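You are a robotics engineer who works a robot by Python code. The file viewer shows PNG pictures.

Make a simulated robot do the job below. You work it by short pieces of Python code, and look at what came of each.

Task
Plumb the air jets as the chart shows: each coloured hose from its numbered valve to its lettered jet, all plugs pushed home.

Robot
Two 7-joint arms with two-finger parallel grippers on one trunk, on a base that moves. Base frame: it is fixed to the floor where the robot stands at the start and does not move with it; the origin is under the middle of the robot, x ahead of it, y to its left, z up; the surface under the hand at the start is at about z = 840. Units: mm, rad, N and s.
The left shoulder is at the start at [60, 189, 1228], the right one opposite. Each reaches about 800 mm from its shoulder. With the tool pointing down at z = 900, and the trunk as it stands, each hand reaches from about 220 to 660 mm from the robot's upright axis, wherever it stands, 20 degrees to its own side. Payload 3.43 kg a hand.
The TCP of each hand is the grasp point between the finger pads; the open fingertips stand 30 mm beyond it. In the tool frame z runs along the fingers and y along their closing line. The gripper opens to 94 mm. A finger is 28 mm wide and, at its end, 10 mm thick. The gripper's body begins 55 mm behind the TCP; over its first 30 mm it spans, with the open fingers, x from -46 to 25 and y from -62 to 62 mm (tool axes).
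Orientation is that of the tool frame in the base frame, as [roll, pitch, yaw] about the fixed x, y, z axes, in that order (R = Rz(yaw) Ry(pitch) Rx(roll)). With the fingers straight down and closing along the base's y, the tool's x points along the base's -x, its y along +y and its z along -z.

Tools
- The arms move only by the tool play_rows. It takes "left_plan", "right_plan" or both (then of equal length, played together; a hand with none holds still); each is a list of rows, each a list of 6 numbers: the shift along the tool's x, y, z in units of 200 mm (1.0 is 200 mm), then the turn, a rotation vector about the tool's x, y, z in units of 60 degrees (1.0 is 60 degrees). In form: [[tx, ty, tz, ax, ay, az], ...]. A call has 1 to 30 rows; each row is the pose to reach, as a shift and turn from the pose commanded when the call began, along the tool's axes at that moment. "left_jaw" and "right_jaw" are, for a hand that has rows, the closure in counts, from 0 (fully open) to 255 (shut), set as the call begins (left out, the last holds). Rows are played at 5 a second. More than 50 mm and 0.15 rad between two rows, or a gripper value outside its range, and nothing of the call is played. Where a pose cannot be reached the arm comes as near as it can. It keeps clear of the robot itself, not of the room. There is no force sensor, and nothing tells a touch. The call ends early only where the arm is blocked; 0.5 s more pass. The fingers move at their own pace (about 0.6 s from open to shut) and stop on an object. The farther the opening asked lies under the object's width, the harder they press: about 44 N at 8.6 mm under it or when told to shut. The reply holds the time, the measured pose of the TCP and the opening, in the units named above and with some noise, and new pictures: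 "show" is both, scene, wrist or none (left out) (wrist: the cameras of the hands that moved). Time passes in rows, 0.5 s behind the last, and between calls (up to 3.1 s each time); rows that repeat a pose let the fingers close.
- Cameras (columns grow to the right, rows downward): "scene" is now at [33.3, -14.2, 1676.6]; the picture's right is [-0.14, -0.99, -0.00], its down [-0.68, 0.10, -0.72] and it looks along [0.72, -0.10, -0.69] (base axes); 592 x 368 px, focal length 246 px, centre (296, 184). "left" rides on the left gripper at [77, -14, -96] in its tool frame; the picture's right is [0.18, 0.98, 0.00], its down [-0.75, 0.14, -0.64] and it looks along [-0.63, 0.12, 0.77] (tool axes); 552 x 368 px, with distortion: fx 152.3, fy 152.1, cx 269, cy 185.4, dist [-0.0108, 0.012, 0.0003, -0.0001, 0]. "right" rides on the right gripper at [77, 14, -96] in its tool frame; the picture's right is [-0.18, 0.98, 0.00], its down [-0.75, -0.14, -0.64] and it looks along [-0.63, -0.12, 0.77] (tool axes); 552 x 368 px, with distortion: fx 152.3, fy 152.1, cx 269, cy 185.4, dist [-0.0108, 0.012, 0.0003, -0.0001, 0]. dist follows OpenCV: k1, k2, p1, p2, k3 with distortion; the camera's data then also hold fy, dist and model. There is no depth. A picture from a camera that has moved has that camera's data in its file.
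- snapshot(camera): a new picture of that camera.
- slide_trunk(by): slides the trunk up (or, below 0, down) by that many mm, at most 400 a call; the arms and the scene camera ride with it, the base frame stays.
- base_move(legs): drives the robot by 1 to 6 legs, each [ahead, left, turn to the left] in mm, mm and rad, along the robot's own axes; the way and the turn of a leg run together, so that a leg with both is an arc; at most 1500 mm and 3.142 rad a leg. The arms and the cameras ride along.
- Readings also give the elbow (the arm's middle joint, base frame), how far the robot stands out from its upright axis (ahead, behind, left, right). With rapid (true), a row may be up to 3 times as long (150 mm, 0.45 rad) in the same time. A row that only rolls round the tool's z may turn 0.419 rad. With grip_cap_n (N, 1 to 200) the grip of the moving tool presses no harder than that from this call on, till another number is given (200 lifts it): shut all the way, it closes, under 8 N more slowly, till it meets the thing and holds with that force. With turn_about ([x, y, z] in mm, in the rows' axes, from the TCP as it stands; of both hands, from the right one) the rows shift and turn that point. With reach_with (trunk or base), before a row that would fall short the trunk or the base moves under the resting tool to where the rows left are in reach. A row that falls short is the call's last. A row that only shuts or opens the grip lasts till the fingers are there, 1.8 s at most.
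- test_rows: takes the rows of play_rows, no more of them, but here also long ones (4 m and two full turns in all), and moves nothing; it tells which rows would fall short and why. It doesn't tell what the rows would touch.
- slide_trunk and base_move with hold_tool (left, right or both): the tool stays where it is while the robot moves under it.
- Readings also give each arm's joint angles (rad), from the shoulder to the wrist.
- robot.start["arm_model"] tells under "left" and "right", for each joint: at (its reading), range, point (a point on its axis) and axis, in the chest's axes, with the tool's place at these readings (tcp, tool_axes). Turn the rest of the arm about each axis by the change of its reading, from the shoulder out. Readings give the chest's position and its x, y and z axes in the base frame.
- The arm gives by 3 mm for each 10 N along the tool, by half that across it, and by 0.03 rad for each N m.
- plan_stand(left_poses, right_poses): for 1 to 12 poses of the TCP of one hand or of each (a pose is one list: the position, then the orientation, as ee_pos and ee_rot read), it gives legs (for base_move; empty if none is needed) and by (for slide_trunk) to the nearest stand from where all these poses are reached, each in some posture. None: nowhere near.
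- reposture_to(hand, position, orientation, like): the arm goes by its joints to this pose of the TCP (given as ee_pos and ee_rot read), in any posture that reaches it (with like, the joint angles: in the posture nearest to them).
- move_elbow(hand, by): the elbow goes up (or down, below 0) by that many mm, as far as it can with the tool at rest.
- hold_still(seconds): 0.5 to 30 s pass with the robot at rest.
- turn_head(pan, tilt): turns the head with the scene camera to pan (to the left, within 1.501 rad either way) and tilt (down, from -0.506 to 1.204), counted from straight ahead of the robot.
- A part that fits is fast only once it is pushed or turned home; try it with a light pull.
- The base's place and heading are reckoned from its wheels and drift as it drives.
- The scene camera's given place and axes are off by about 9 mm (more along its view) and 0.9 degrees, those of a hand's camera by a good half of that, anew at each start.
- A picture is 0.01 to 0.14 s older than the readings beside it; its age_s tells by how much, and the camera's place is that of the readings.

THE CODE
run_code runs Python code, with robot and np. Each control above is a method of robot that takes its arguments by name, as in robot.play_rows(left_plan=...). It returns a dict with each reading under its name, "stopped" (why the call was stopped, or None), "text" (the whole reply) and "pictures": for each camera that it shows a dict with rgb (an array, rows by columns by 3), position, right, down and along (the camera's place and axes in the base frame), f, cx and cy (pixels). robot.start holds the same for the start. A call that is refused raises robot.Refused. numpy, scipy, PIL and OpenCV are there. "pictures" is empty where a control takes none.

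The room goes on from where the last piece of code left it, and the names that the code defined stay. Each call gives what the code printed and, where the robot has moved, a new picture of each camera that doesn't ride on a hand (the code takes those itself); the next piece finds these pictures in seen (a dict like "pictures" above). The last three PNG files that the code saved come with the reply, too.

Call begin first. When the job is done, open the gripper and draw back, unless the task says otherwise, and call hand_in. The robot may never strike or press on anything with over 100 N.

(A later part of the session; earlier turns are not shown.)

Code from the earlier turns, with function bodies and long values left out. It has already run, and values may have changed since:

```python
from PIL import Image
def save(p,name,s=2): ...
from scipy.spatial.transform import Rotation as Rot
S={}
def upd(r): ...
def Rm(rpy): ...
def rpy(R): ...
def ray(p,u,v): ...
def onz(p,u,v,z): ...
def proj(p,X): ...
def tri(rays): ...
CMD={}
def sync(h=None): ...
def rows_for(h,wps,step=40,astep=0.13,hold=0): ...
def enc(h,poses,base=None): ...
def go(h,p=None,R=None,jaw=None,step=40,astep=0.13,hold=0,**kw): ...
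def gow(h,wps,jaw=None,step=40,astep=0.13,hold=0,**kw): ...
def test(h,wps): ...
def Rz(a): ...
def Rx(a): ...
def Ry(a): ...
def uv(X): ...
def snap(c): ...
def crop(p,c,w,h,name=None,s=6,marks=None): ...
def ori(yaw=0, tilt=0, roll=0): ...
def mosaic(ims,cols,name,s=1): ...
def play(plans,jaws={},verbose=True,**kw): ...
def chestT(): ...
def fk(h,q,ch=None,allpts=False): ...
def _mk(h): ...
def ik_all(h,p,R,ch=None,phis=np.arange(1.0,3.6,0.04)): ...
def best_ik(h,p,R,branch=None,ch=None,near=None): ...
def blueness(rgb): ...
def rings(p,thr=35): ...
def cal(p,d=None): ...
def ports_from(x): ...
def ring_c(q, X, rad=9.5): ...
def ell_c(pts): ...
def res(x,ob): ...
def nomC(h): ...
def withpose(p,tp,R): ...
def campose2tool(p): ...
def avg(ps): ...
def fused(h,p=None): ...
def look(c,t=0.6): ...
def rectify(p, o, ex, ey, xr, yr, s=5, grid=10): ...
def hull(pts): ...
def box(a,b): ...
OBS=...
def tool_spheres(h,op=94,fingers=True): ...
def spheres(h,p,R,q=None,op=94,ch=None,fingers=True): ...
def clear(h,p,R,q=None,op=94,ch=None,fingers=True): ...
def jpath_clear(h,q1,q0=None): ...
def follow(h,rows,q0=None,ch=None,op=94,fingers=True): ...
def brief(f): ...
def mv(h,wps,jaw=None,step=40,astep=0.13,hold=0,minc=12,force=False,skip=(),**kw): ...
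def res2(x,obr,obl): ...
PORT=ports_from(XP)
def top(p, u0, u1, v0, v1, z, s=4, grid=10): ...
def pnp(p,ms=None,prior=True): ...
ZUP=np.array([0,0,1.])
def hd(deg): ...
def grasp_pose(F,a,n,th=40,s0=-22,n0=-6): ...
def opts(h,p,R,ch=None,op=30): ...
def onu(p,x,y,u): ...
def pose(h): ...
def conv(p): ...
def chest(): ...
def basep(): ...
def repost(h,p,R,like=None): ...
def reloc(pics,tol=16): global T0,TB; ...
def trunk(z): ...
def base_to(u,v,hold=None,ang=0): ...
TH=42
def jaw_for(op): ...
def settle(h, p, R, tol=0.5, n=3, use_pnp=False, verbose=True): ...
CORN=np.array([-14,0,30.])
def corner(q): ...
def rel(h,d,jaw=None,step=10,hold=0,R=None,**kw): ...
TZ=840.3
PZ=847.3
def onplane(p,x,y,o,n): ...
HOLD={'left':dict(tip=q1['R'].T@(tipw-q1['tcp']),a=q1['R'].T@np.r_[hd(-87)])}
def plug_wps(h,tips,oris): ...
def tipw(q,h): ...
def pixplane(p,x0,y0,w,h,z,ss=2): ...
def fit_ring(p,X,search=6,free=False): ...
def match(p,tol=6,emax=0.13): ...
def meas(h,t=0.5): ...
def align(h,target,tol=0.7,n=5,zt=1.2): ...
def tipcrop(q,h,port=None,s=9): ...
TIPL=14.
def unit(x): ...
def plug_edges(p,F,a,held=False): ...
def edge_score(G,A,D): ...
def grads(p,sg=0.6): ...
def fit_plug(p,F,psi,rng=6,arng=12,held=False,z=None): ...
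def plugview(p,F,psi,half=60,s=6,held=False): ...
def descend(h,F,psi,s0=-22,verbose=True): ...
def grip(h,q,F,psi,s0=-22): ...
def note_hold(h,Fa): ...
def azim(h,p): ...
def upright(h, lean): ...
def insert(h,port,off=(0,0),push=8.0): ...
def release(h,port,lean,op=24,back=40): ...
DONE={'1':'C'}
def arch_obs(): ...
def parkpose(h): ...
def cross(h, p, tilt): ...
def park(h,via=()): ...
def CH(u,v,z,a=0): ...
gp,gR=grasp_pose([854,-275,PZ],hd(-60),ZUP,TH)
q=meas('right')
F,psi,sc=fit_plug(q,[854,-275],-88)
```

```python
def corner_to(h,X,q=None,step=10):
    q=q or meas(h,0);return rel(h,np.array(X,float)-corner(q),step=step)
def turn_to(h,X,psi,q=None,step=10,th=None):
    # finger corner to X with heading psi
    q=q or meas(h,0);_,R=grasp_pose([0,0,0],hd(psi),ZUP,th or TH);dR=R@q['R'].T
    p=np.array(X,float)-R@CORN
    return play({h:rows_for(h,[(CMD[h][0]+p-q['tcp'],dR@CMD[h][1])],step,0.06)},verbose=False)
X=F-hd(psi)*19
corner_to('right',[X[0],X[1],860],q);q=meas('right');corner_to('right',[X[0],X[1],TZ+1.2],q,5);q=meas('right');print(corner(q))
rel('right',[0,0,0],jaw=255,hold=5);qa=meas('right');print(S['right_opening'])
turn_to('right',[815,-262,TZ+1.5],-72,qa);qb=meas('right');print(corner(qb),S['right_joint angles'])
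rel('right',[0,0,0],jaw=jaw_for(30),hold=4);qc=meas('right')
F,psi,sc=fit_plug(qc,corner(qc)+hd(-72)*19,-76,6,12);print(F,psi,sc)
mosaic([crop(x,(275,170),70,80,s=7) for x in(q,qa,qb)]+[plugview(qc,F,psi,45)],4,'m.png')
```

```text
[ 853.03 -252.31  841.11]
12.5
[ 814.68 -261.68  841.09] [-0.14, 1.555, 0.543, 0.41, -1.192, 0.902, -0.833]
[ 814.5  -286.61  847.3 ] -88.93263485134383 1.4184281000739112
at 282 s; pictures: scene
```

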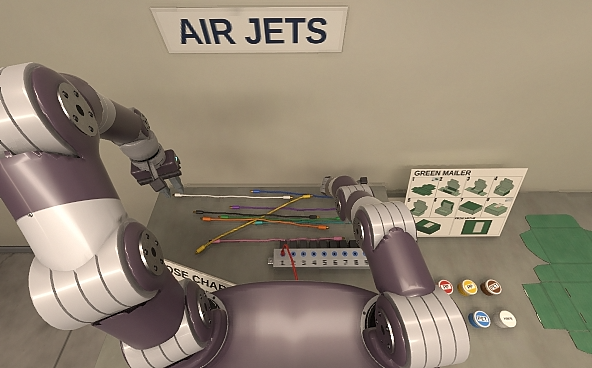

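View /workdir/runs/start0/m.png

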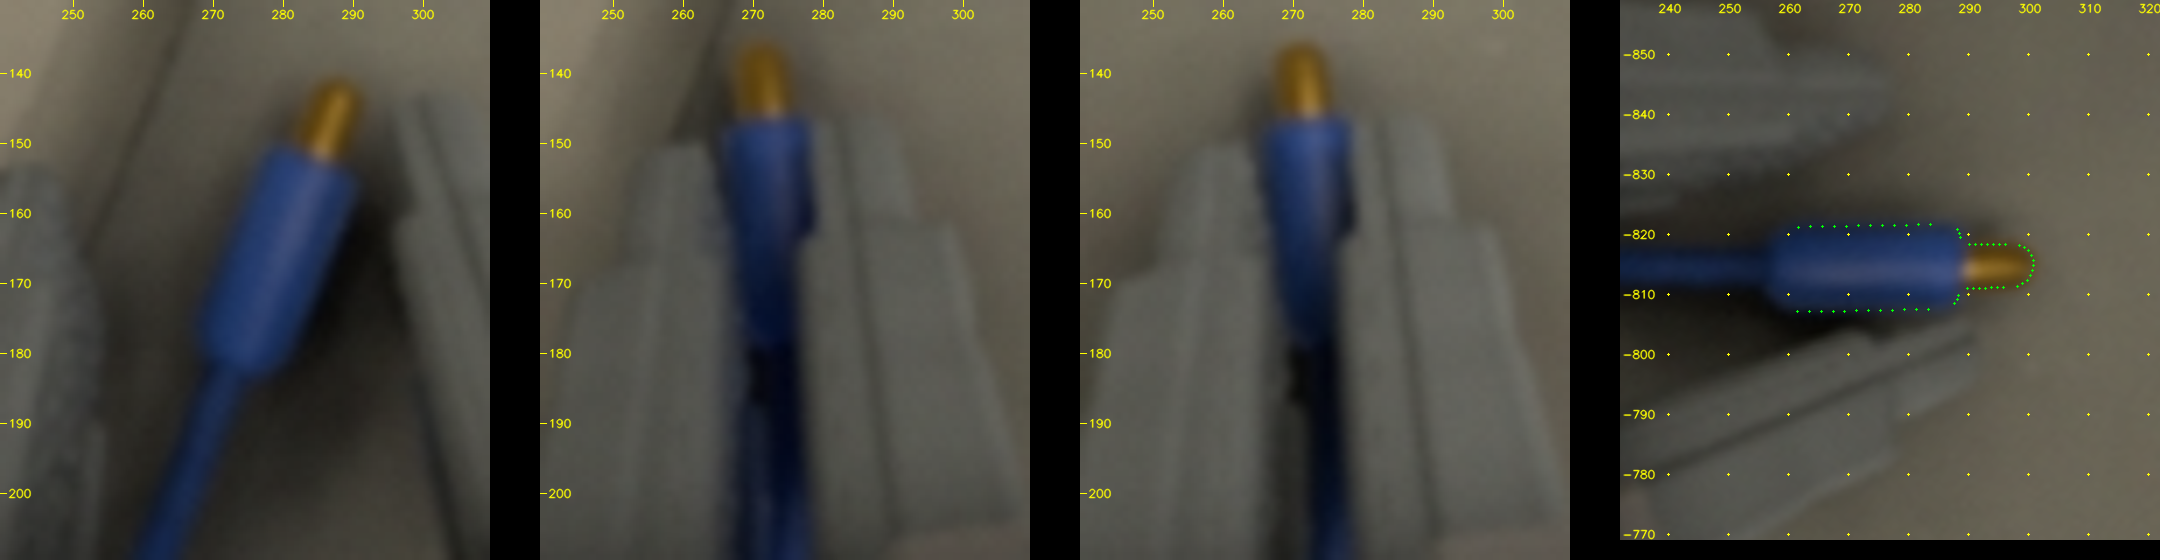

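```python
_mosaic=mosaic
def mosaic(ims,cols,name,s=1):
    w=max(np.array(i).shape[1] for i in ims)*cols*s;h=max(np.array(i).shape[0] for i in ims)*((len(ims)+cols-1)//cols)*s
    _mosaic(ims,cols,name,s*min(1,1900/max(w,h)))
def grip(h,q,F,psi,s0=-22):
    a=hd(psi);tg=F+a*s0;tg[2]=TZ-1.0
    rel(h,tg-corner(q),step=3)
    qa=meas(h)
    print(' down',corner(qa),'s0',round((corner(qa)-F)@a,1))
    if corner(qa)[2]>TZ+0.7: rel(h,[0,0,TZ-0.5-corner(qa)[2]])
    rel(h,[0,0,0],jaw=255,hold=5)
    return qa,note_hold(h)
def note_hold(h):
    qb=meas(h);ax=qb['R']@np.array([np.sin(np.radians(TH)),0,np.cos(np.radians(TH))]);psi=np.degrees(np.arctan2(ax[1],ax[0]))
    z=corner(qb)[2]+7.0+0.7
    Fb,psib,sc=fit_plug(qb,corner(qb)+hd(psi)*22,psi,4.5,0,held=True,z=z)
    tip=Fb+hd(psib)*TIPL
    HOLD[h]=dict(tip=qb['R'].T@(tip-qb['tcp']),a=qb['R'].T@hd(psi),pic=qb,px=proj(qb,tip)[0])
    print(' held',corner(qb),'open',S[h+'_opening'],'tip',HOLD[h]['tip'],'px',HOLD[h]['px'],'dpsi',round(psib-psi,1),'s0',round((corner(qb)-tip)@hd(psi)+TIPL,1),round(sc,2))
    return qb
def lift(h,qa,qb,d=(0,0,30)):
    rel(h,d,step=10);qc=meas(h)
    mosaic([crop(x,(270,170),60,80,s=6,marks=[HOLD[h]['px']]) for x in(qa,qb,qc)],3,'m.png');return qc
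qa,qb=grip('right',qc,F,psi,-20);qc=lift('right',qa,qb)
```

```text
down [ 814.21 -264.46  840.49] s0 -22.1
 held [ 813.77 -265.55  841.16] open 12.4 tip [16.92 -1.3  52.89] px [268.75 134.98] dpsi 2.6 s0 -23.7 1.38
at 287 s; pictures: scene, m.png
```

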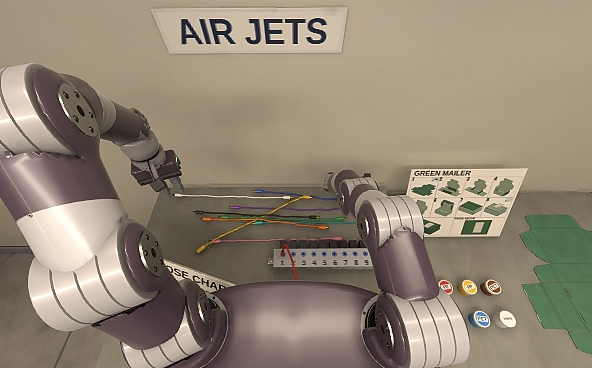

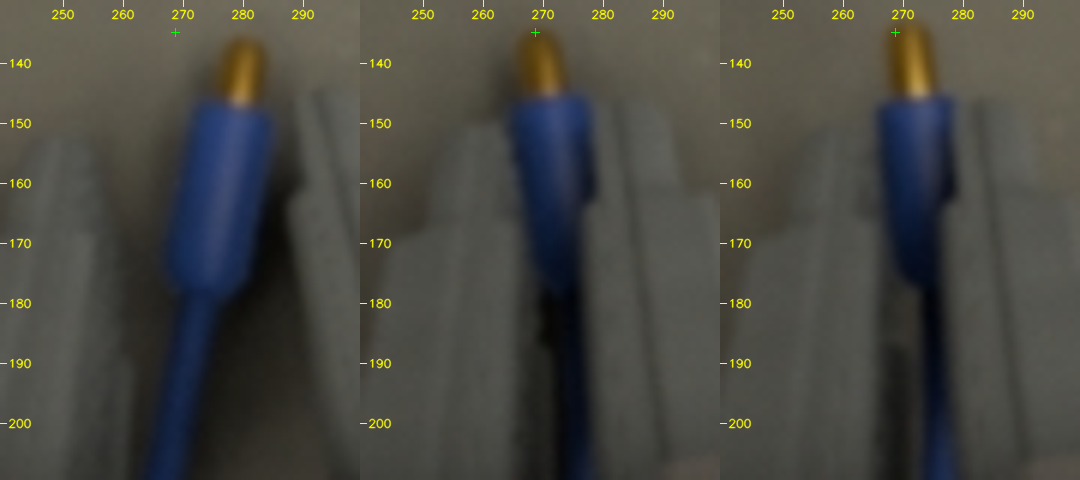

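```python
corner_to('right',[813,-265,TZ+1.2],qc);q=meas('right');print(corner(q))
rel('right',[0,0,0],jaw=jaw_for(30),hold=4);q=meas('right')
F,psi,sc=fit_plug(q,corner(q)+hd(-80)*23,-84,6,12);print(F,psi,sc)
def grip(h,q,F,psi,s0=-21):
    a=hd(psi);tg=F+a*s0;tg[2]=TZ+0.3
    for i in range(3):
        rel(h,tg-corner(q),step=3)
        q=meas(h);F2,psi2,sc=fit_plug(q,F,psi,3,4)
        if np.linalg.norm(F2-F)<3.5: F=F2
        tg=F+a*s0;tg[2]=TZ+0.3;e=tg-corner(q)
        print(' down',corner(q),'s0',round((corner(q)-F)@a,1),'lat',round(np.cross(a,corner(q)-F)[2],1))
        if abs(e@a)<0.9 and e[2]>-1.0 and np.linalg.norm(e[:2])<1.8: break
    rel(h,[0,0,0],jaw=255,hold=5)
    return q,note_hold(h)
qa,qb=grip('right',q,F,psi,-19.5);qc=lift('right',qa,qb)
```

```text
[ 813.61 -265.14  842.63]
[ 814.03 -291.73  847.3 ] -86.29139802247026 1.396554002926536
 down [ 812.66 -273.14  841.2 ] s0 -19.1 lat 0.1
 held [ 812.82 -273.86  840.91] open 12.3 tip [13.64  0.06 49.11] px [270.67 139.32] dpsi -0.8 s0 -18.7 1.43
at 295 s; pictures: scene, m.png
```

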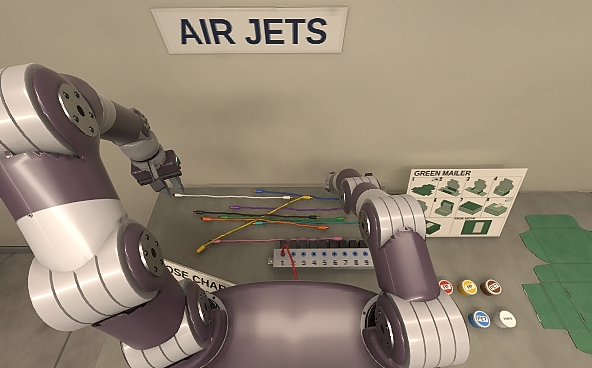

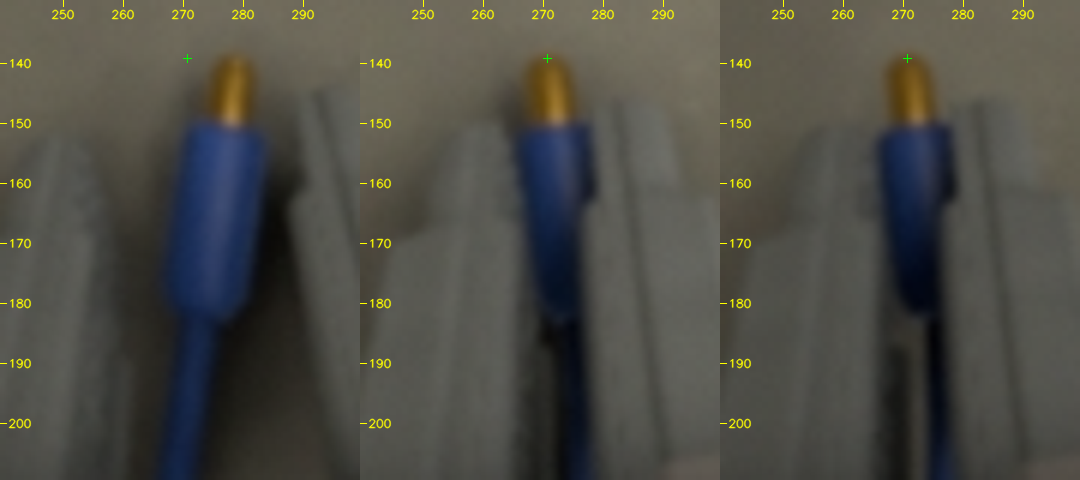

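```python
def hover(h,F,psi,gpsi=None,op=32,via=(),dz=35,rng=6,skip=(),s0=-21,name='z.png'):
    F=np.array([F[0],F[1],PZ]);gpsi=psi if gpsi is None else gpsi
    gp,gR=grasp_pose(F+hd(psi)*s0,hd(gpsi),ZUP,TH,0,-7)
    if not mv(h,list(via)+[(gp+[0,0,dz],gR)],jaw=jaw_for(op),skip=skip): return None
    q=meas(h);F,psi,sc=fit_plug(q,F,psi,rng);print('plug',F,round(psi,1),round(sc,2),'rings',q['n'],'corner',corner(q),'chest',chest())
    Image.fromarray(plugview(q,F,psi,70,5)).save(name);return q,F,psi
def armgap():
    a=spheres('left',*pose('left'),S['left_joint angles'],S['left_opening']);b=spheres('right',*pose('right'),S['right_joint angles'],S['right_opening'])
    return np.min(np.linalg.norm(a[0][:,None]-b[0][None],axis=2)-a[1][:,None]-b[1][None])
r=hover('left',[850,226],90,62,op=36,via=[([700,260,1130],ori(-60,0)),([770,215,1020],ori(-118,-25))])
if r: q,F,psi=r;save(q,'left.png',2);print(armgap())
```

```text
left pos [851.04 193.53 906.7 ] err [ 7.11 -0.06  0.92] rerr [-0.07  0.2   0.15] open 36.2 q [-0.3, 1.597, 0.241, 0.632, -1.166, 0.918, -0.88] t 300.1
plug [844.42 222.32 847.3 ] 78.2 0.42 rings 0 corner [854.1  206.36 876.53] chest [ 243.31   18.39 1316.5 ]
77.61815799959007
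at 301 s; pictures: scene, z.png, left.png
```

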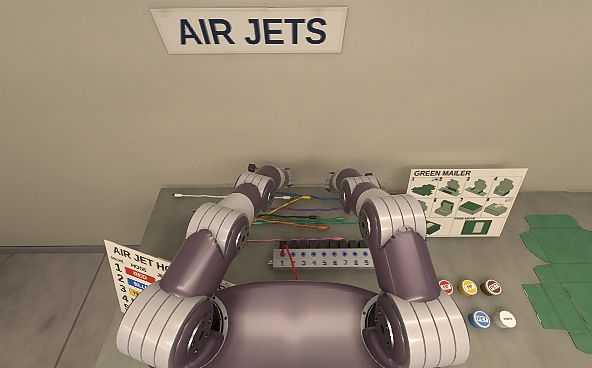

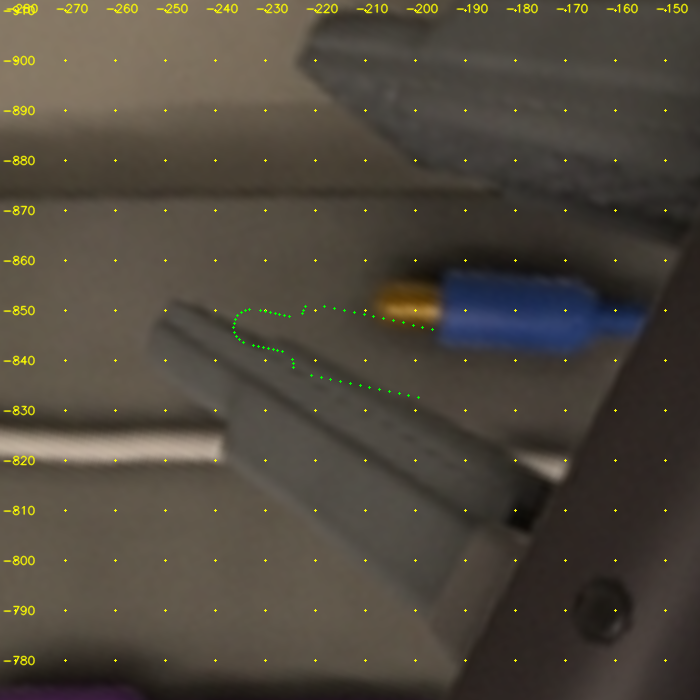

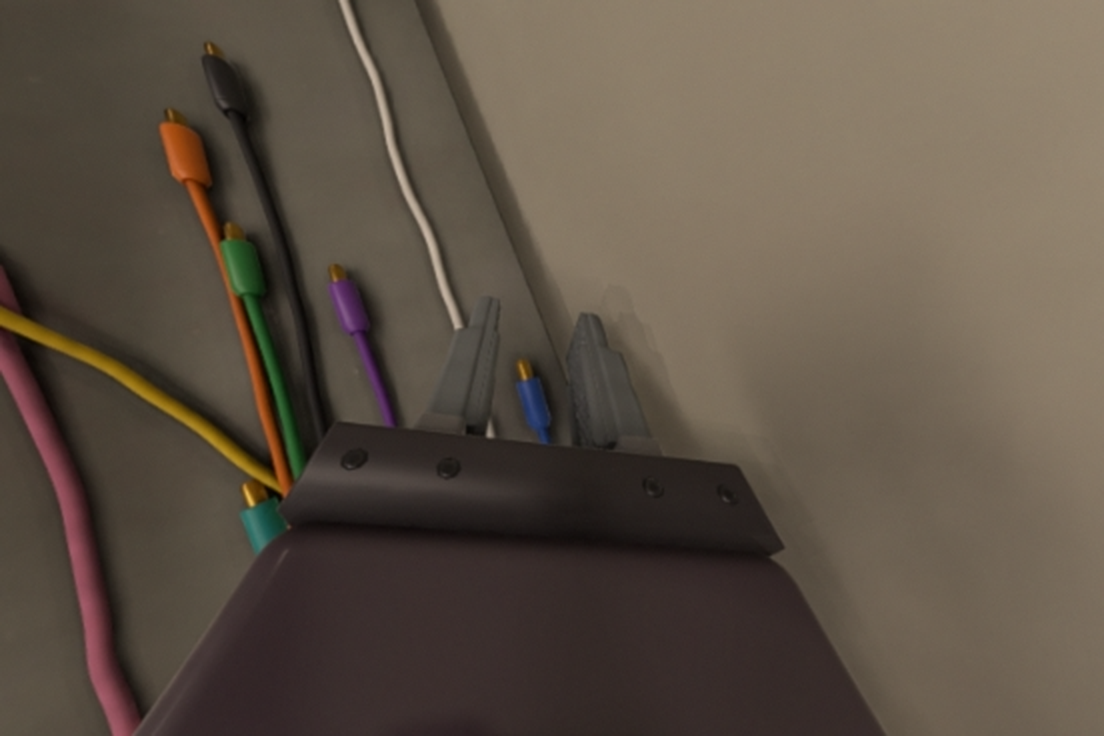

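```python
F,psi,sc=fit_plug(q,[851,194],85);print(F,psi,sc)
def lower(h,q,F,psi,gpsi,s0=-21,jaw=None,lat=0):
    X=F+hd(psi)*s0+hd(psi+90)*lat
    if jaw is not None: rel(h,[0,0,0],jaw=jaw_for(jaw),hold=1)
    turn_to(h,[X[0],X[1],TZ+20],gpsi,q,15);q=meas(h);F,psi,sc=fit_plug(q,F,psi,3,4)
    X=F+hd(psi)*s0+hd(psi+90)*lat
    corner_to(h,[X[0],X[1],TZ+4],q,6);q=meas(h);F,psi,sc=fit_plug(q,F,psi,3,4)
    print(' low',corner(q),F,round(psi,1),round(sc,2));return q,F,psi
q,F,psi=lower('left',q,F,psi,62,jaw=32,lat=-1.5)
Image.fromarray(plugview(q,F,psi,50,6)).save('z.png')
```

```text
[850.14 194.39 847.3 ] 86.83910509193507 1.5181642675605505
 low [848.03 172.52 844.7 ] [849.8  193.79 847.3 ] 85.5 1.5
at 305 s; pictures: scene, z.png
```

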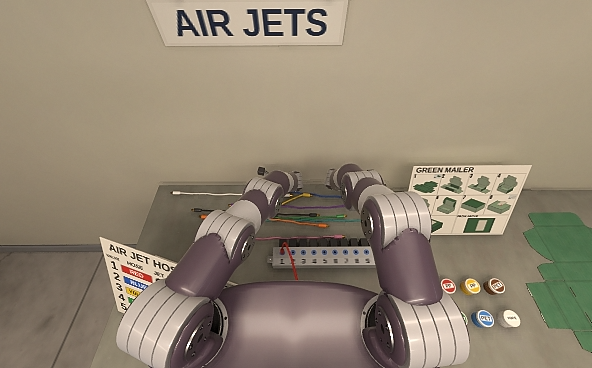

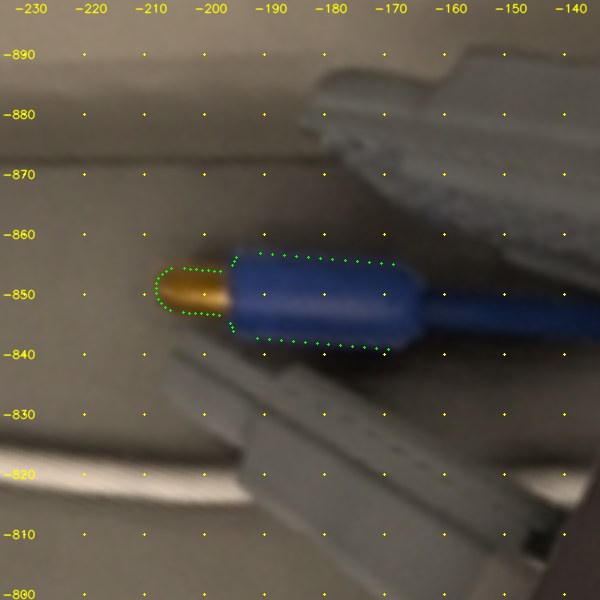

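```python
print(chest(),basep(),S['left_joint angles'],S['right_joint angles'],pose('right')[0],CMD['right'][0])
qa,qb=grip('left',q,F,psi,-20.5);qc=lift('left',qa,qb,(-15,0,35));print(chest())
```

```text
[ 243.17   17.91 1295.9 ] [242.31  22.4    0.06] [-0.365, 1.73, 0.077, 0.646, -1.122, 0.958, -0.881] [-0.117, 1.271, 0.747, 0.522, -1.23, 0.881, -0.803] [ 806.5  -261.35  901.  ] [ 807.58 -261.27  899.36]
 down [850.01 172.3  841.07] s0 -21.4 lat -1.2
 held [849.36 172.49 841.02] open 12.3 tip [17.27 -1.38 53.14] px [269.06 138.2 ] dpsi 2.7 s0 -24.1 1.47
[ 243.5    18.46 1290.8 ]
at 310 s; pictures: scene, m.png
```

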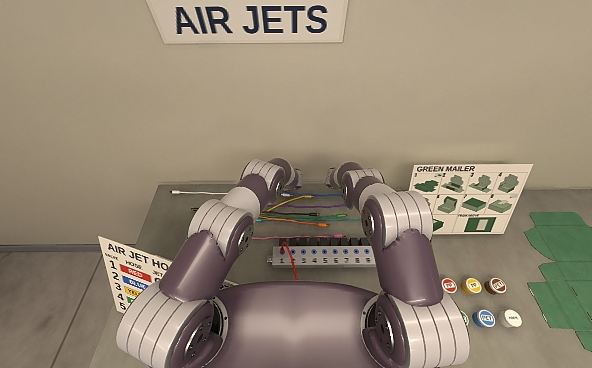

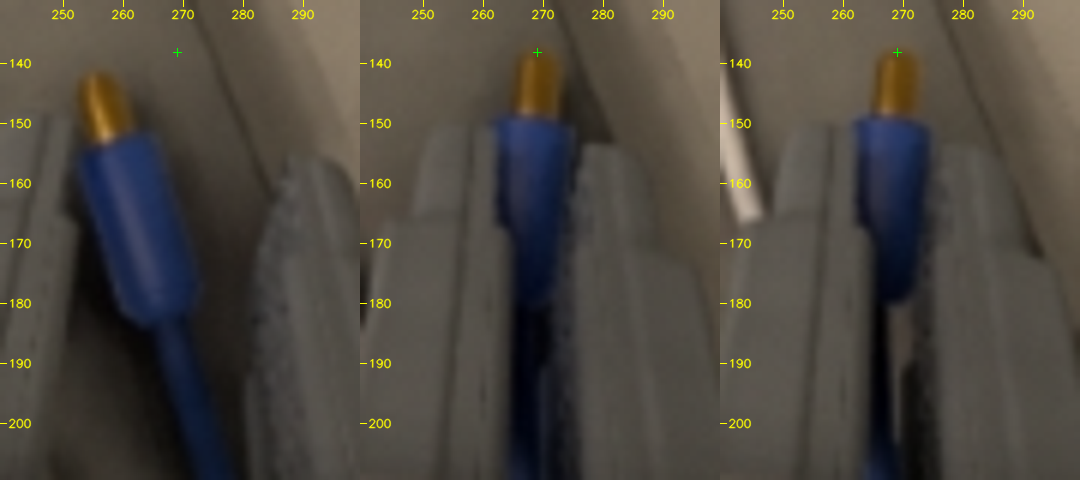

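```python
def regrip(h,X,ds):
    q=meas(h,0);corner_to(h,[X[0],X[1],TZ+0.6],q);q=meas(h)
    if corner(q)[2]>TZ+1.2: rel(h,[0,0,TZ+0.2-corner(q)[2]])
    rel(h,[0,0,0],jaw=jaw_for(19),hold=3)
    ax=q['R'][:,2].copy();ax[2]=0;rel(h,unit(ax)*ds);qa=meas(h)
    rel(h,[0,0,0],jaw=255,hold=5);return qa,note_hold(h)
qa,qb=regrip('left',[843,172],3.2);qc=lift('left',qa,qb,(-15,0,35));print(chest())
```

```text
held [845.2  174.27 840.16] open 12.1 tip [13.2  -1.25 48.71] px [268.49 143.68] dpsi 6.8 s0 -18.1 1.26
[ 242.16   18.59 1290.1 ]
at 318 s; pictures: scene, m.png
```

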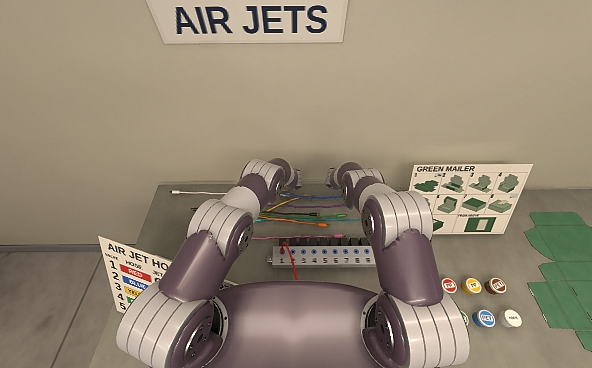

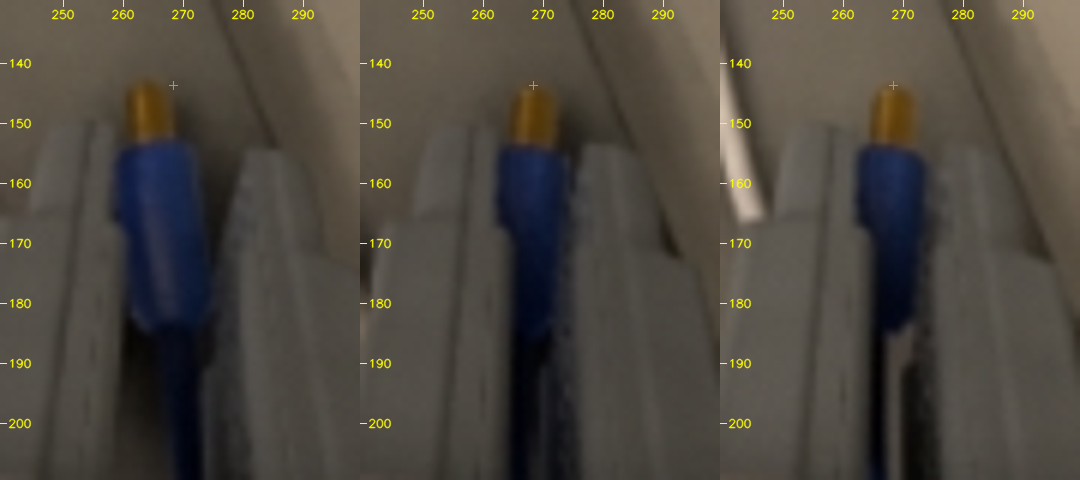

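```python
def xori(h,p,yaw,beta): return Rot.from_rotvec(-np.radians(beta)*hd(azim(h,p)+90)).as_matrix()@ori(yaw,0)
def resync(*hs):
    upd(robot.hold_still(seconds=0.5))
    for h in hs or('left','right'): CMD[h]=fused(h)
def mv2(W,step=30,astep=0.12,minc=12,skip=(),dry=False,jaws={},soft=-15):
    rows={h:rows_for(h,w,step,astep) for h,w in W.items()};n=max(len(r) for r in rows.values())
    # stretch the shorter plan evenly
    for h,r in rows.items():
        if len(r)<n:
            rr=[CMD[h]]+r;out=[]
            for k in range(1,n+1):
                t=k*len(r)/n;i=min(int(t),len(r)-1);f=t-i
                out.append((rr[i][0]*(1-f)+rr[i+1][0]*f,rr[i][1]@Rot.from_rotvec(Rot.from_matrix(rr[i][1].T@rr[i+1][1]).as_rotvec()*f).as_matrix()))
            rows[h]=out
    Fs={h:follow(h,r,op=S[h+'_opening']) for h,r in rows.items()};ok=True
    for h,f in Fs.items():
        bad={k:v for k,v in f['cl'].items() if v<(soft if k[0]=='a' else minc) and k not in skip}
        if not f['ok'] or bad: ok=False
        if dry or not ok: print(h,{k:v for k,v in brief(f).items() if k!='cl'},{k:v for k,v in f['cl'].items() if v<60})
    if ok:
        g=1e9
        for k in range(n):
            sp=[spheres(h,*rows[h][k],Fs[h]['qs'][k],S[h+'_opening']) if h in rows else spheres(h,*pose(h),S[h+'_joint angles'],S[h+'_opening']) for h in('left','right')]
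            g=min(g,np.min(np.linalg.norm(sp[0][0][:,None]-sp[1][0][None],axis=2)-sp[0][1][:,None]-sp[1][1][None]))
        if dry or g<15: print('arm gap',round(g))
        ok=g>=15
    if dry: return ok
    if not ok: print('NOT PLAYED');return False
    return play(rows,jaws)
def mv(h,wps,jaw=None,**kw): return mv2({h:wps},jaws={} if jaw is None else {h:jaw},**kw)
resync()
pr_=np.array([700,-150,1010.])
ok=mv2({'right':[([770,-220,960],ori(108,-40)),(pr_,ori(90,0))],'left':[([800,200,960],ori(-115,-42)),([720,260,1010],ori(-112,-25))]})
R_=upright('right',-103)
wR=[(pr_,xori('right',pr_,90,55)),([640,-70,1000],ori(70,45))]+plug_wps('right',[PORT['2']+[15,-15,55],PORT['2']+[0,0,20]],[R_,R_])
mv('right',wR,dry=True)
ps=look('scene',0);crop(ps,(290,220),260,140,'z.png',5)
```

```text
right pos [ 704.18 -152.94 1007.6 ] err [ 4.18 -2.94 -2.4 ] rerr [-0.06  0.03 -0.18] open 12.3 q [-0.045, 0.501, 0.838, 1.286, -0.005, 0.517, -1.522] t 321.1
left pos [ 721.74  260.39 1009.8 ] err [ 1.74  0.39 -0.2 ] rerr [ 0.18 -0.11  0.05] open 12.3 q [-0.072, 0.738, 0.414, 1.658, -1.173, 0.454, -0.777] t 321.1
right {'ok': True, 'q': array([-0.18,  0.54,  1.18,  1.56, -1.03, -0.8 , -0.19]), 'mg': np.float64(0.21), 'q6': np.float64(0.02)} {'vblock': 36, 'a1': 14}
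arm gap 197
at 321 s; pictures: scene, z.png
```

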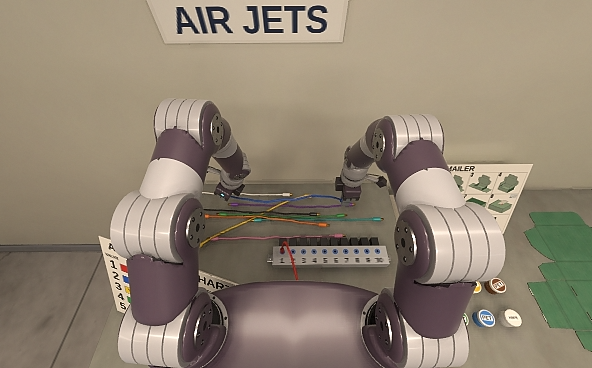

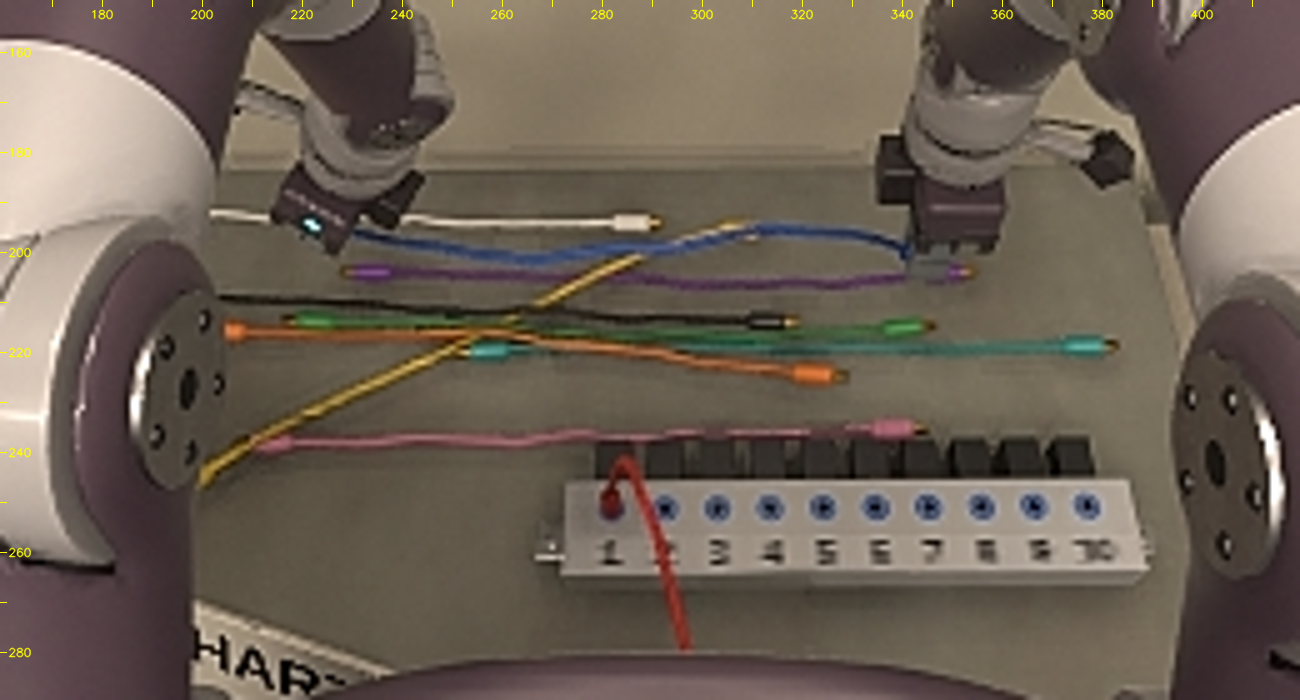

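```python
resync()
pr_=CMD['right'][0]
wR=[(pr_,xori('right',pr_,90,55)),([640,-70,1000],ori(70,45))]+plug_wps('right',[PORT['2']+[15,-15,55]],[R_])
ok=mv('right',wR)
if ok:
    q=look('right');reloc([q],12);resync()
    q=meas('right',0);rel('right',PORT['2']+[0,0,15]-tipw(q,'right'),step=15);q=meas('right')
    print(tipw(q,'right')-PORT['2'],q['seen'],q['dx']);save(q,'right.png',2);Image.fromarray(tipcrop(q,'right','2')).save('z.png')
```

```text
right pos [570.22  -7.63 977.9 ] err [-1.34  1.73 -0.12] rerr [ 0.24 -0.34 -0.16] open 12.3 q [-0.12, 0.51, 1.004, 1.754, -1.1, -0.791, -0.175] t 326.7
reloc [2] [1.4201, 0.1444, 0.0002] rms 0.08
too few
[-0.88  0.31 14.86] ['2', '3', '4'] [ 1.08 -0.95  0.66  0.   -0.   -0.  ]
at 330 s; pictures: scene, right.png, z.png
```

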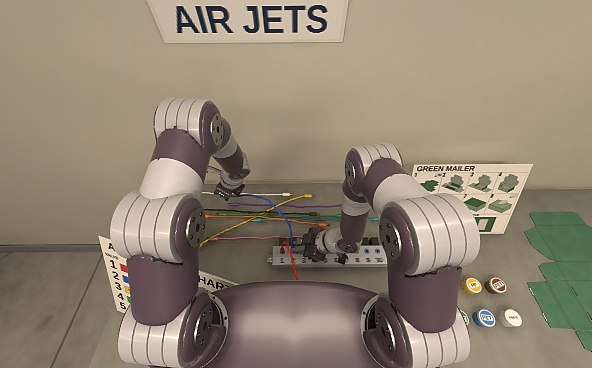

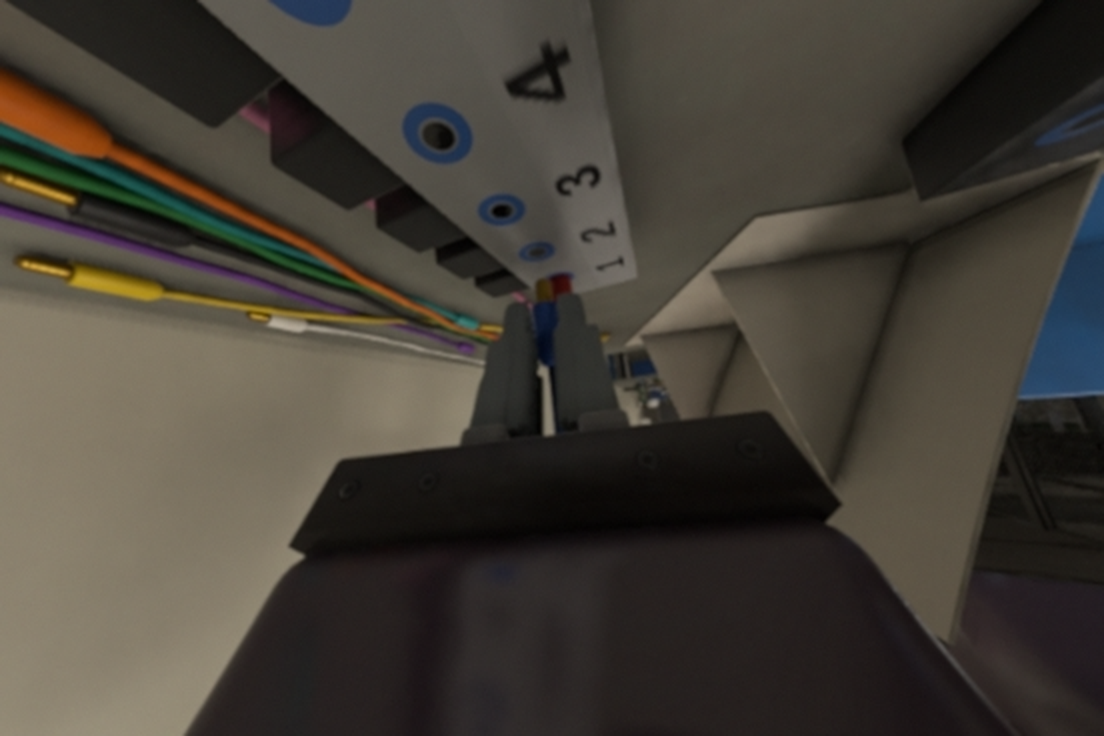

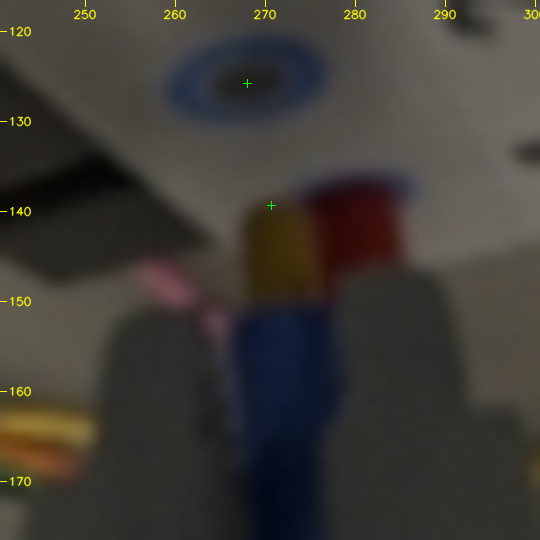

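```python
ok,q=insert('right','2',(0.8*hd(77))[:2])
```

```text
err [  1.02   0.44 -10.83] ['2', '3', '4'] 0.03
  err [-0.34  0.23 -1.12] ['2', '3', '4'] 0.02
  cmd -2 tip [ 0.46  1.21 -2.8 ] 2 [ 0.36  0.04 -0.02]
  cmd -6 tip [ 0.55  1.38 -4.5 ] 2 [ 0.27 -0.04 -0.16]
  cmd -11 tip [ 0.57  1.39 -8.61] 2 [ 0.48 -0.1  -0.1 ]
  cmd -16 tip [  0.81   1.45 -13.27] 2 [ 0.74 -0.03 -0.13]
  cmd -19.5 tip [  0.77   1.29 -14.26] 2 [ 1.16 -0.15 -0.16]
  cmd -22.5 tip [  0.8    1.4  -14.32] 2 [ 1.2  -0.17 -0.16]
  stop at -14.3 lag 8.2
at 340 s; pictures: scene, m.png
```

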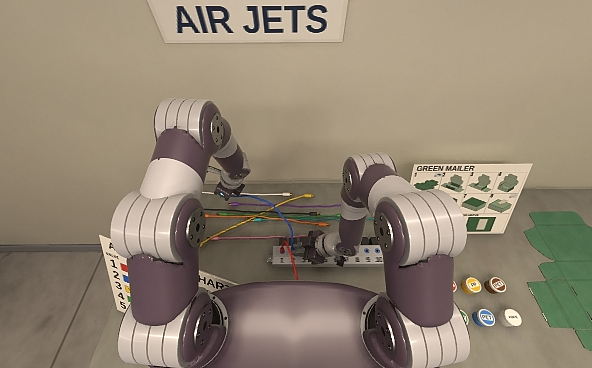

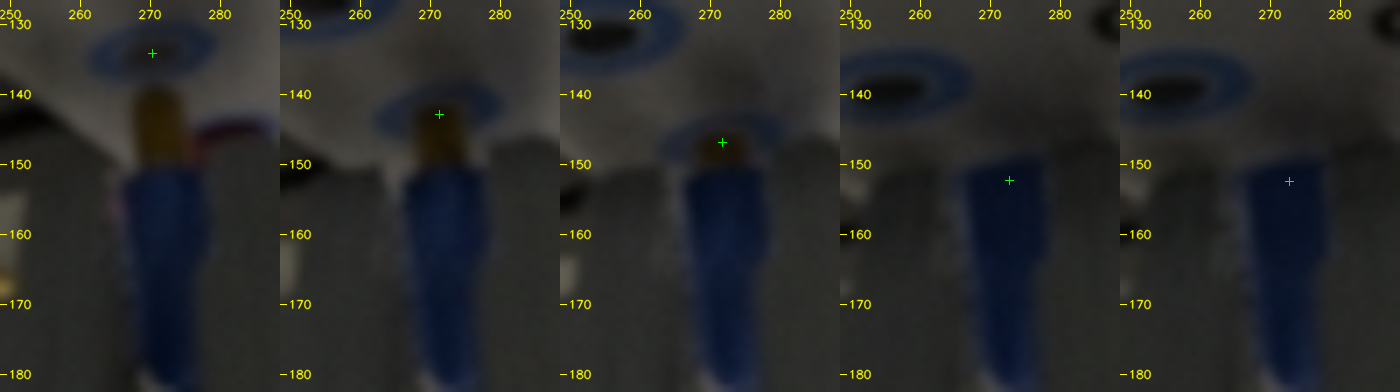

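```python
def repush(h,port,up=4.5):
    P=PORT[port];q=meas(h,0);xy=tipw(q,h)[:2]
    rel(h,[0,0,0],jaw=jaw_for(22),hold=2);q=meas(h)
    t=tipw(q,h);rel(h,np.r_[xy-t[:2],P[2]-14.3+up-1.5-t[2]]);rel(h,[0,0,0],jaw=255,hold=5);q=meas(h);t0=tipw(q,h)-P
    rel(h,[0,0,-8],step=2);q=meas(h);t1=tipw(q,h)-P;print('  repush',t0,'->',t1)
    rel(h,[0,0,7+ (t1-t0)[2]],step=3);return (t1-t0)[2]
repush('right','2');q=release('right','2',-103,op=30)
```

```text
repush [  0.38   1.57 -14.34] -> [  0.58   1.58 -14.47]
at 350 s; pictures: scene, m.png
```

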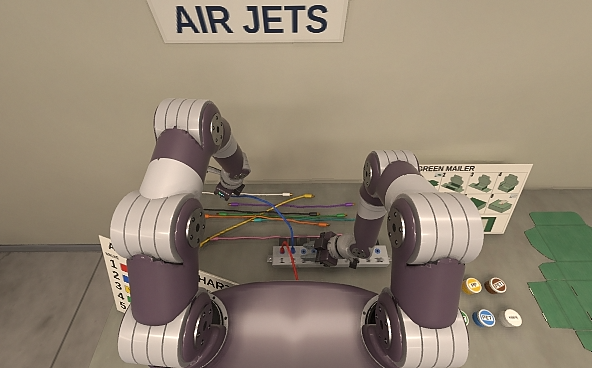

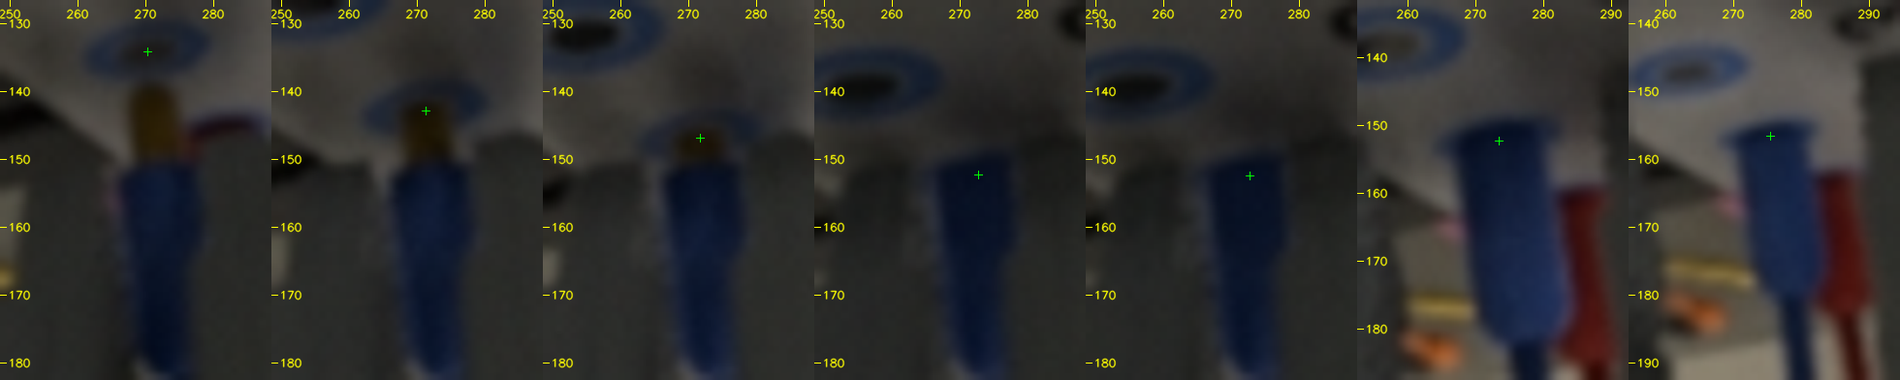

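```python
def sideview(q,port,s=8):
    P=PORT[port];d=P-q['position'];d[2]=0;d=unit(d);ex=np.cross(d,ZUP)
    return rectify(q,P,ex,-ZUP,(-16,16),(-45,10),s,5)
mosaic([sideview(q,'1'),sideview(q,'2')],2,'m.png')
```

```text
at 350 s; pictures: m.png
```

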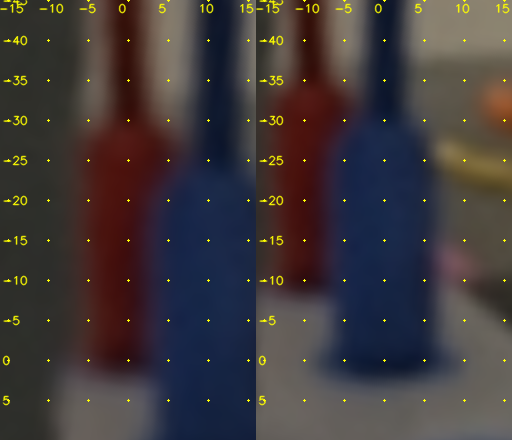

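```python
def trunk(z,hold=None):
    kw={} if hold is None else dict(hold_tool=hold)
    r=upd(robot.slide_trunk(by=float(z-chest()[2]),**kw));resync();print('trunk',r['stopped'],chest())
resync()
ok=mv('right',[(CMD['right'][0]+[10,-30,50],None),([690,-270,1130],ori(65,42))])
trunk(1340,'both')
def transit_wps(vv):
    p1=np.array([710,max(vv+150,60),1080.])
    return [(p1,ori(-105,0)),(p1,xori('left',p1,-105,62)),([690,vv+80,1170],ori(-75,42))]
w=transit_wps(PORT['2'][1]);mv('left',w,dry=True)
```

```text
right pos [ 692.23 -269.28 1128.9 ] err [ 2.23  0.72 -1.1 ] rerr [0.01 0.16 0.32] open 30.2 q [0.583, 0.569, 0.328, 1.696, -2.194, -0.949, 0.686] t 353.3
trunk None [ 242.42   18.48 1337.3 ]
left {'ok': True, 'q': array([ 0.09,  0.62,  0.11,  2.04, -1.81, -0.75,  0.55]), 'mg': np.float64(0.5), 'q6': np.float64(0.04)} {}
arm gap 248
at 355 s; pictures: scene
```

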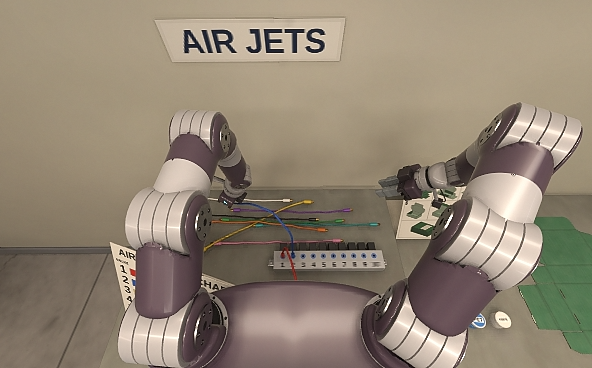

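```python
ok=mv('left',w)
ps=look('scene');crop(ps,(290,210),260,160,'z.png',5);pr=look('right',0);save(pr,'right.png',2)
```

```text
left pos [ 691.4   108.27 1168.6 ] err [ 1.4  0.4 -1.4] rerr [-0.07  0.27  0.17] open 12.3 q [0.096, 0.695, -0.04, 2.119, -1.812, -0.749, 0.553] t 360.8
at 361 s; pictures: scene, z.png, right.png
```

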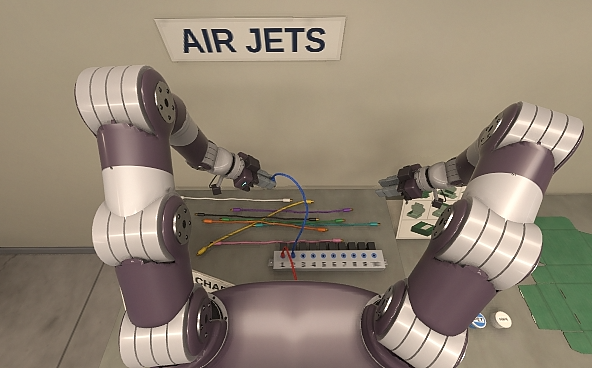

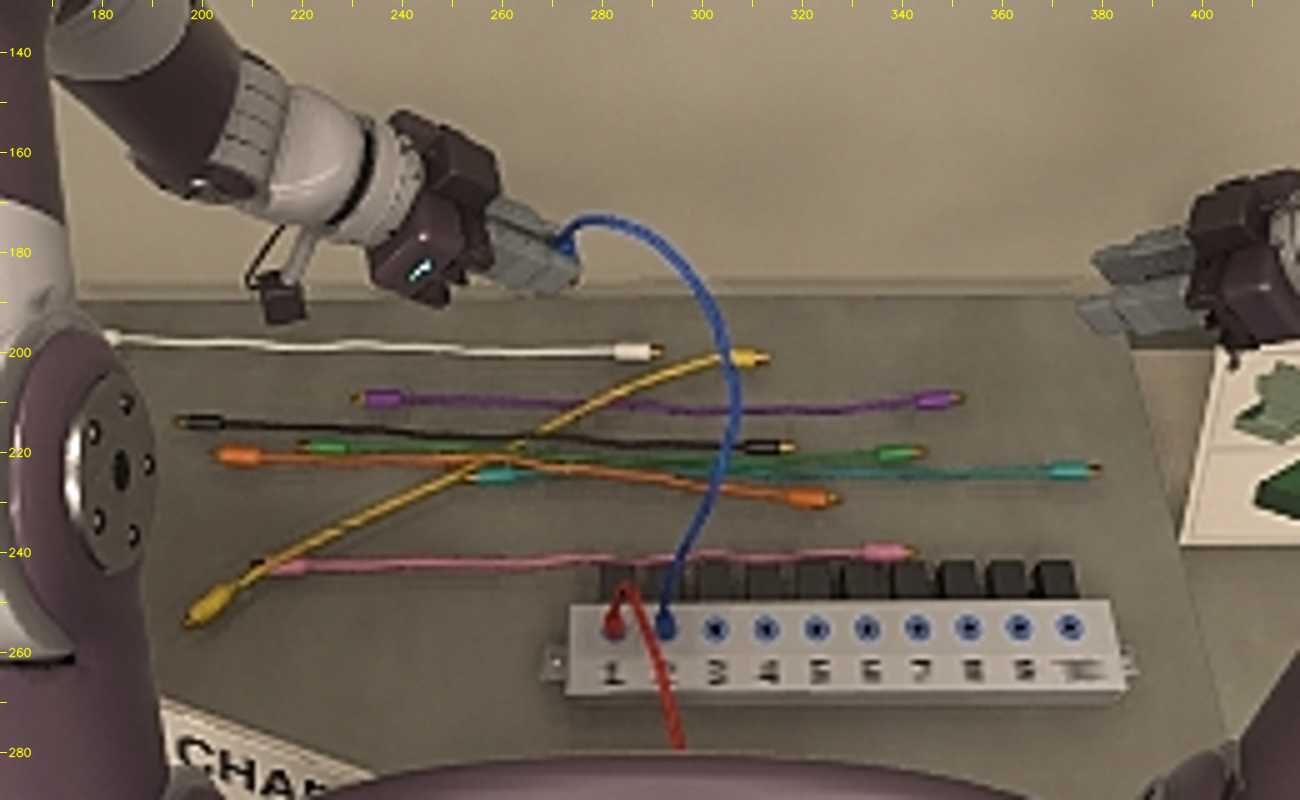

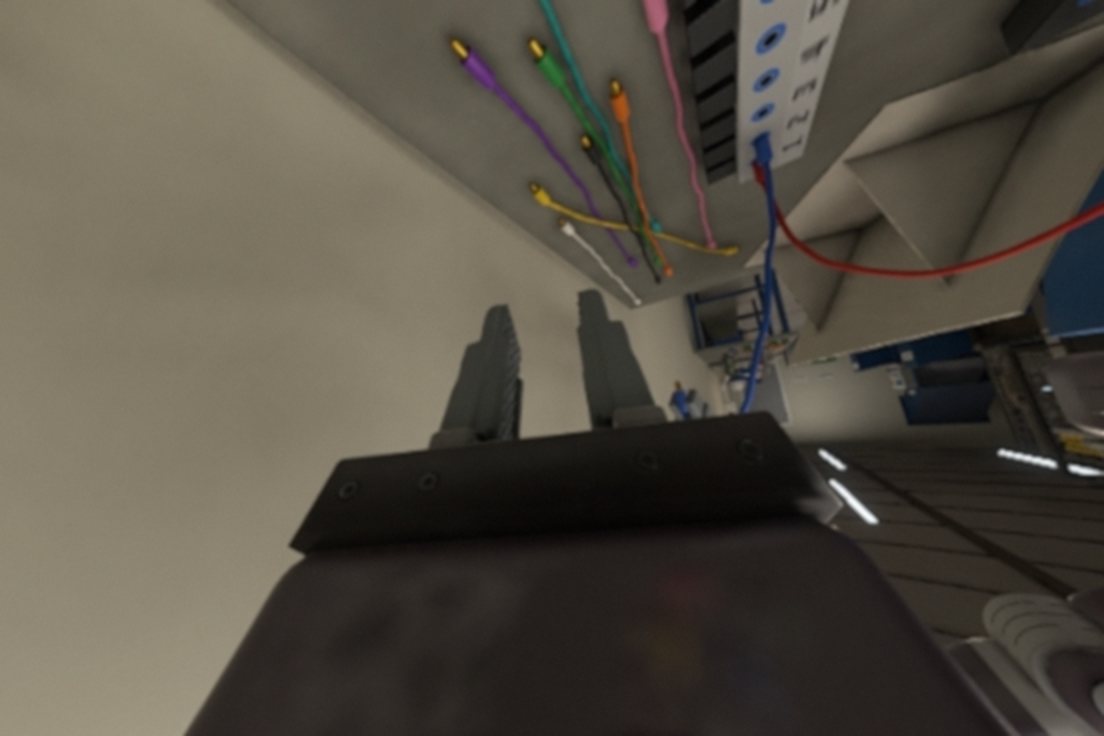

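```python
base_to(-55,20);resync()
ok=mv('left',[([370,55,1170],ori(-25,42)),([335,50,1120],ori(0,42))])
q=look('left');reloc([q],14);resync()
R_=upright('left',180)
ok=ok and mv('left',plug_wps('left',[PORT['A']+[-12,-3,120],PORT['A']+[0,0,50]],[R_,R_]))
q=meas('left');print(tipw(q,'left')-PORT['A'],q['seen']);save(q,'left.png',2)
w=[([380,-200,1080],ori(75,42)),([305,-60,975],ori(80,45))]
mv('right',w,dry=True)
```

```text
base None [-60.24  14.3    0.  ] {}
left pos [ 336.21   50.68 1118.7 ] err [ 1.21  0.68 -1.3 ] rerr [ 0.07  0.06 -0.09] open 12.3 q [-0.658, 0.567, 0.307, 2.318, 0.618, -0.773, 0.045] t 367.5
reloc [6] [3.2761, 3.5595, -0.0003] rms 0.06
left pos [338.83  63.11 971.6 ] err [ 0.89 -1.24 -0.74] rerr [0.2  0.05 0.41] open 12.3 q [-0.635, 1.025, 0.482, 1.951, 0.492, -1.002, 0.22] t 370.2
[ 1.01 -2.35 50.54] ['7', '9', 'A', 'B', 'D', 'E', 'F']
right {'ok': True, 'q': array([ 0.12,  0.86,  0.79,  1.62, -1.39, -0.8 , -0.18]), 'mg': np.float64(0.77), 'q6': np.float64(0.76)} {'a1': 19}
arm gap 48
at 371 s; pictures: scene, left.png
```

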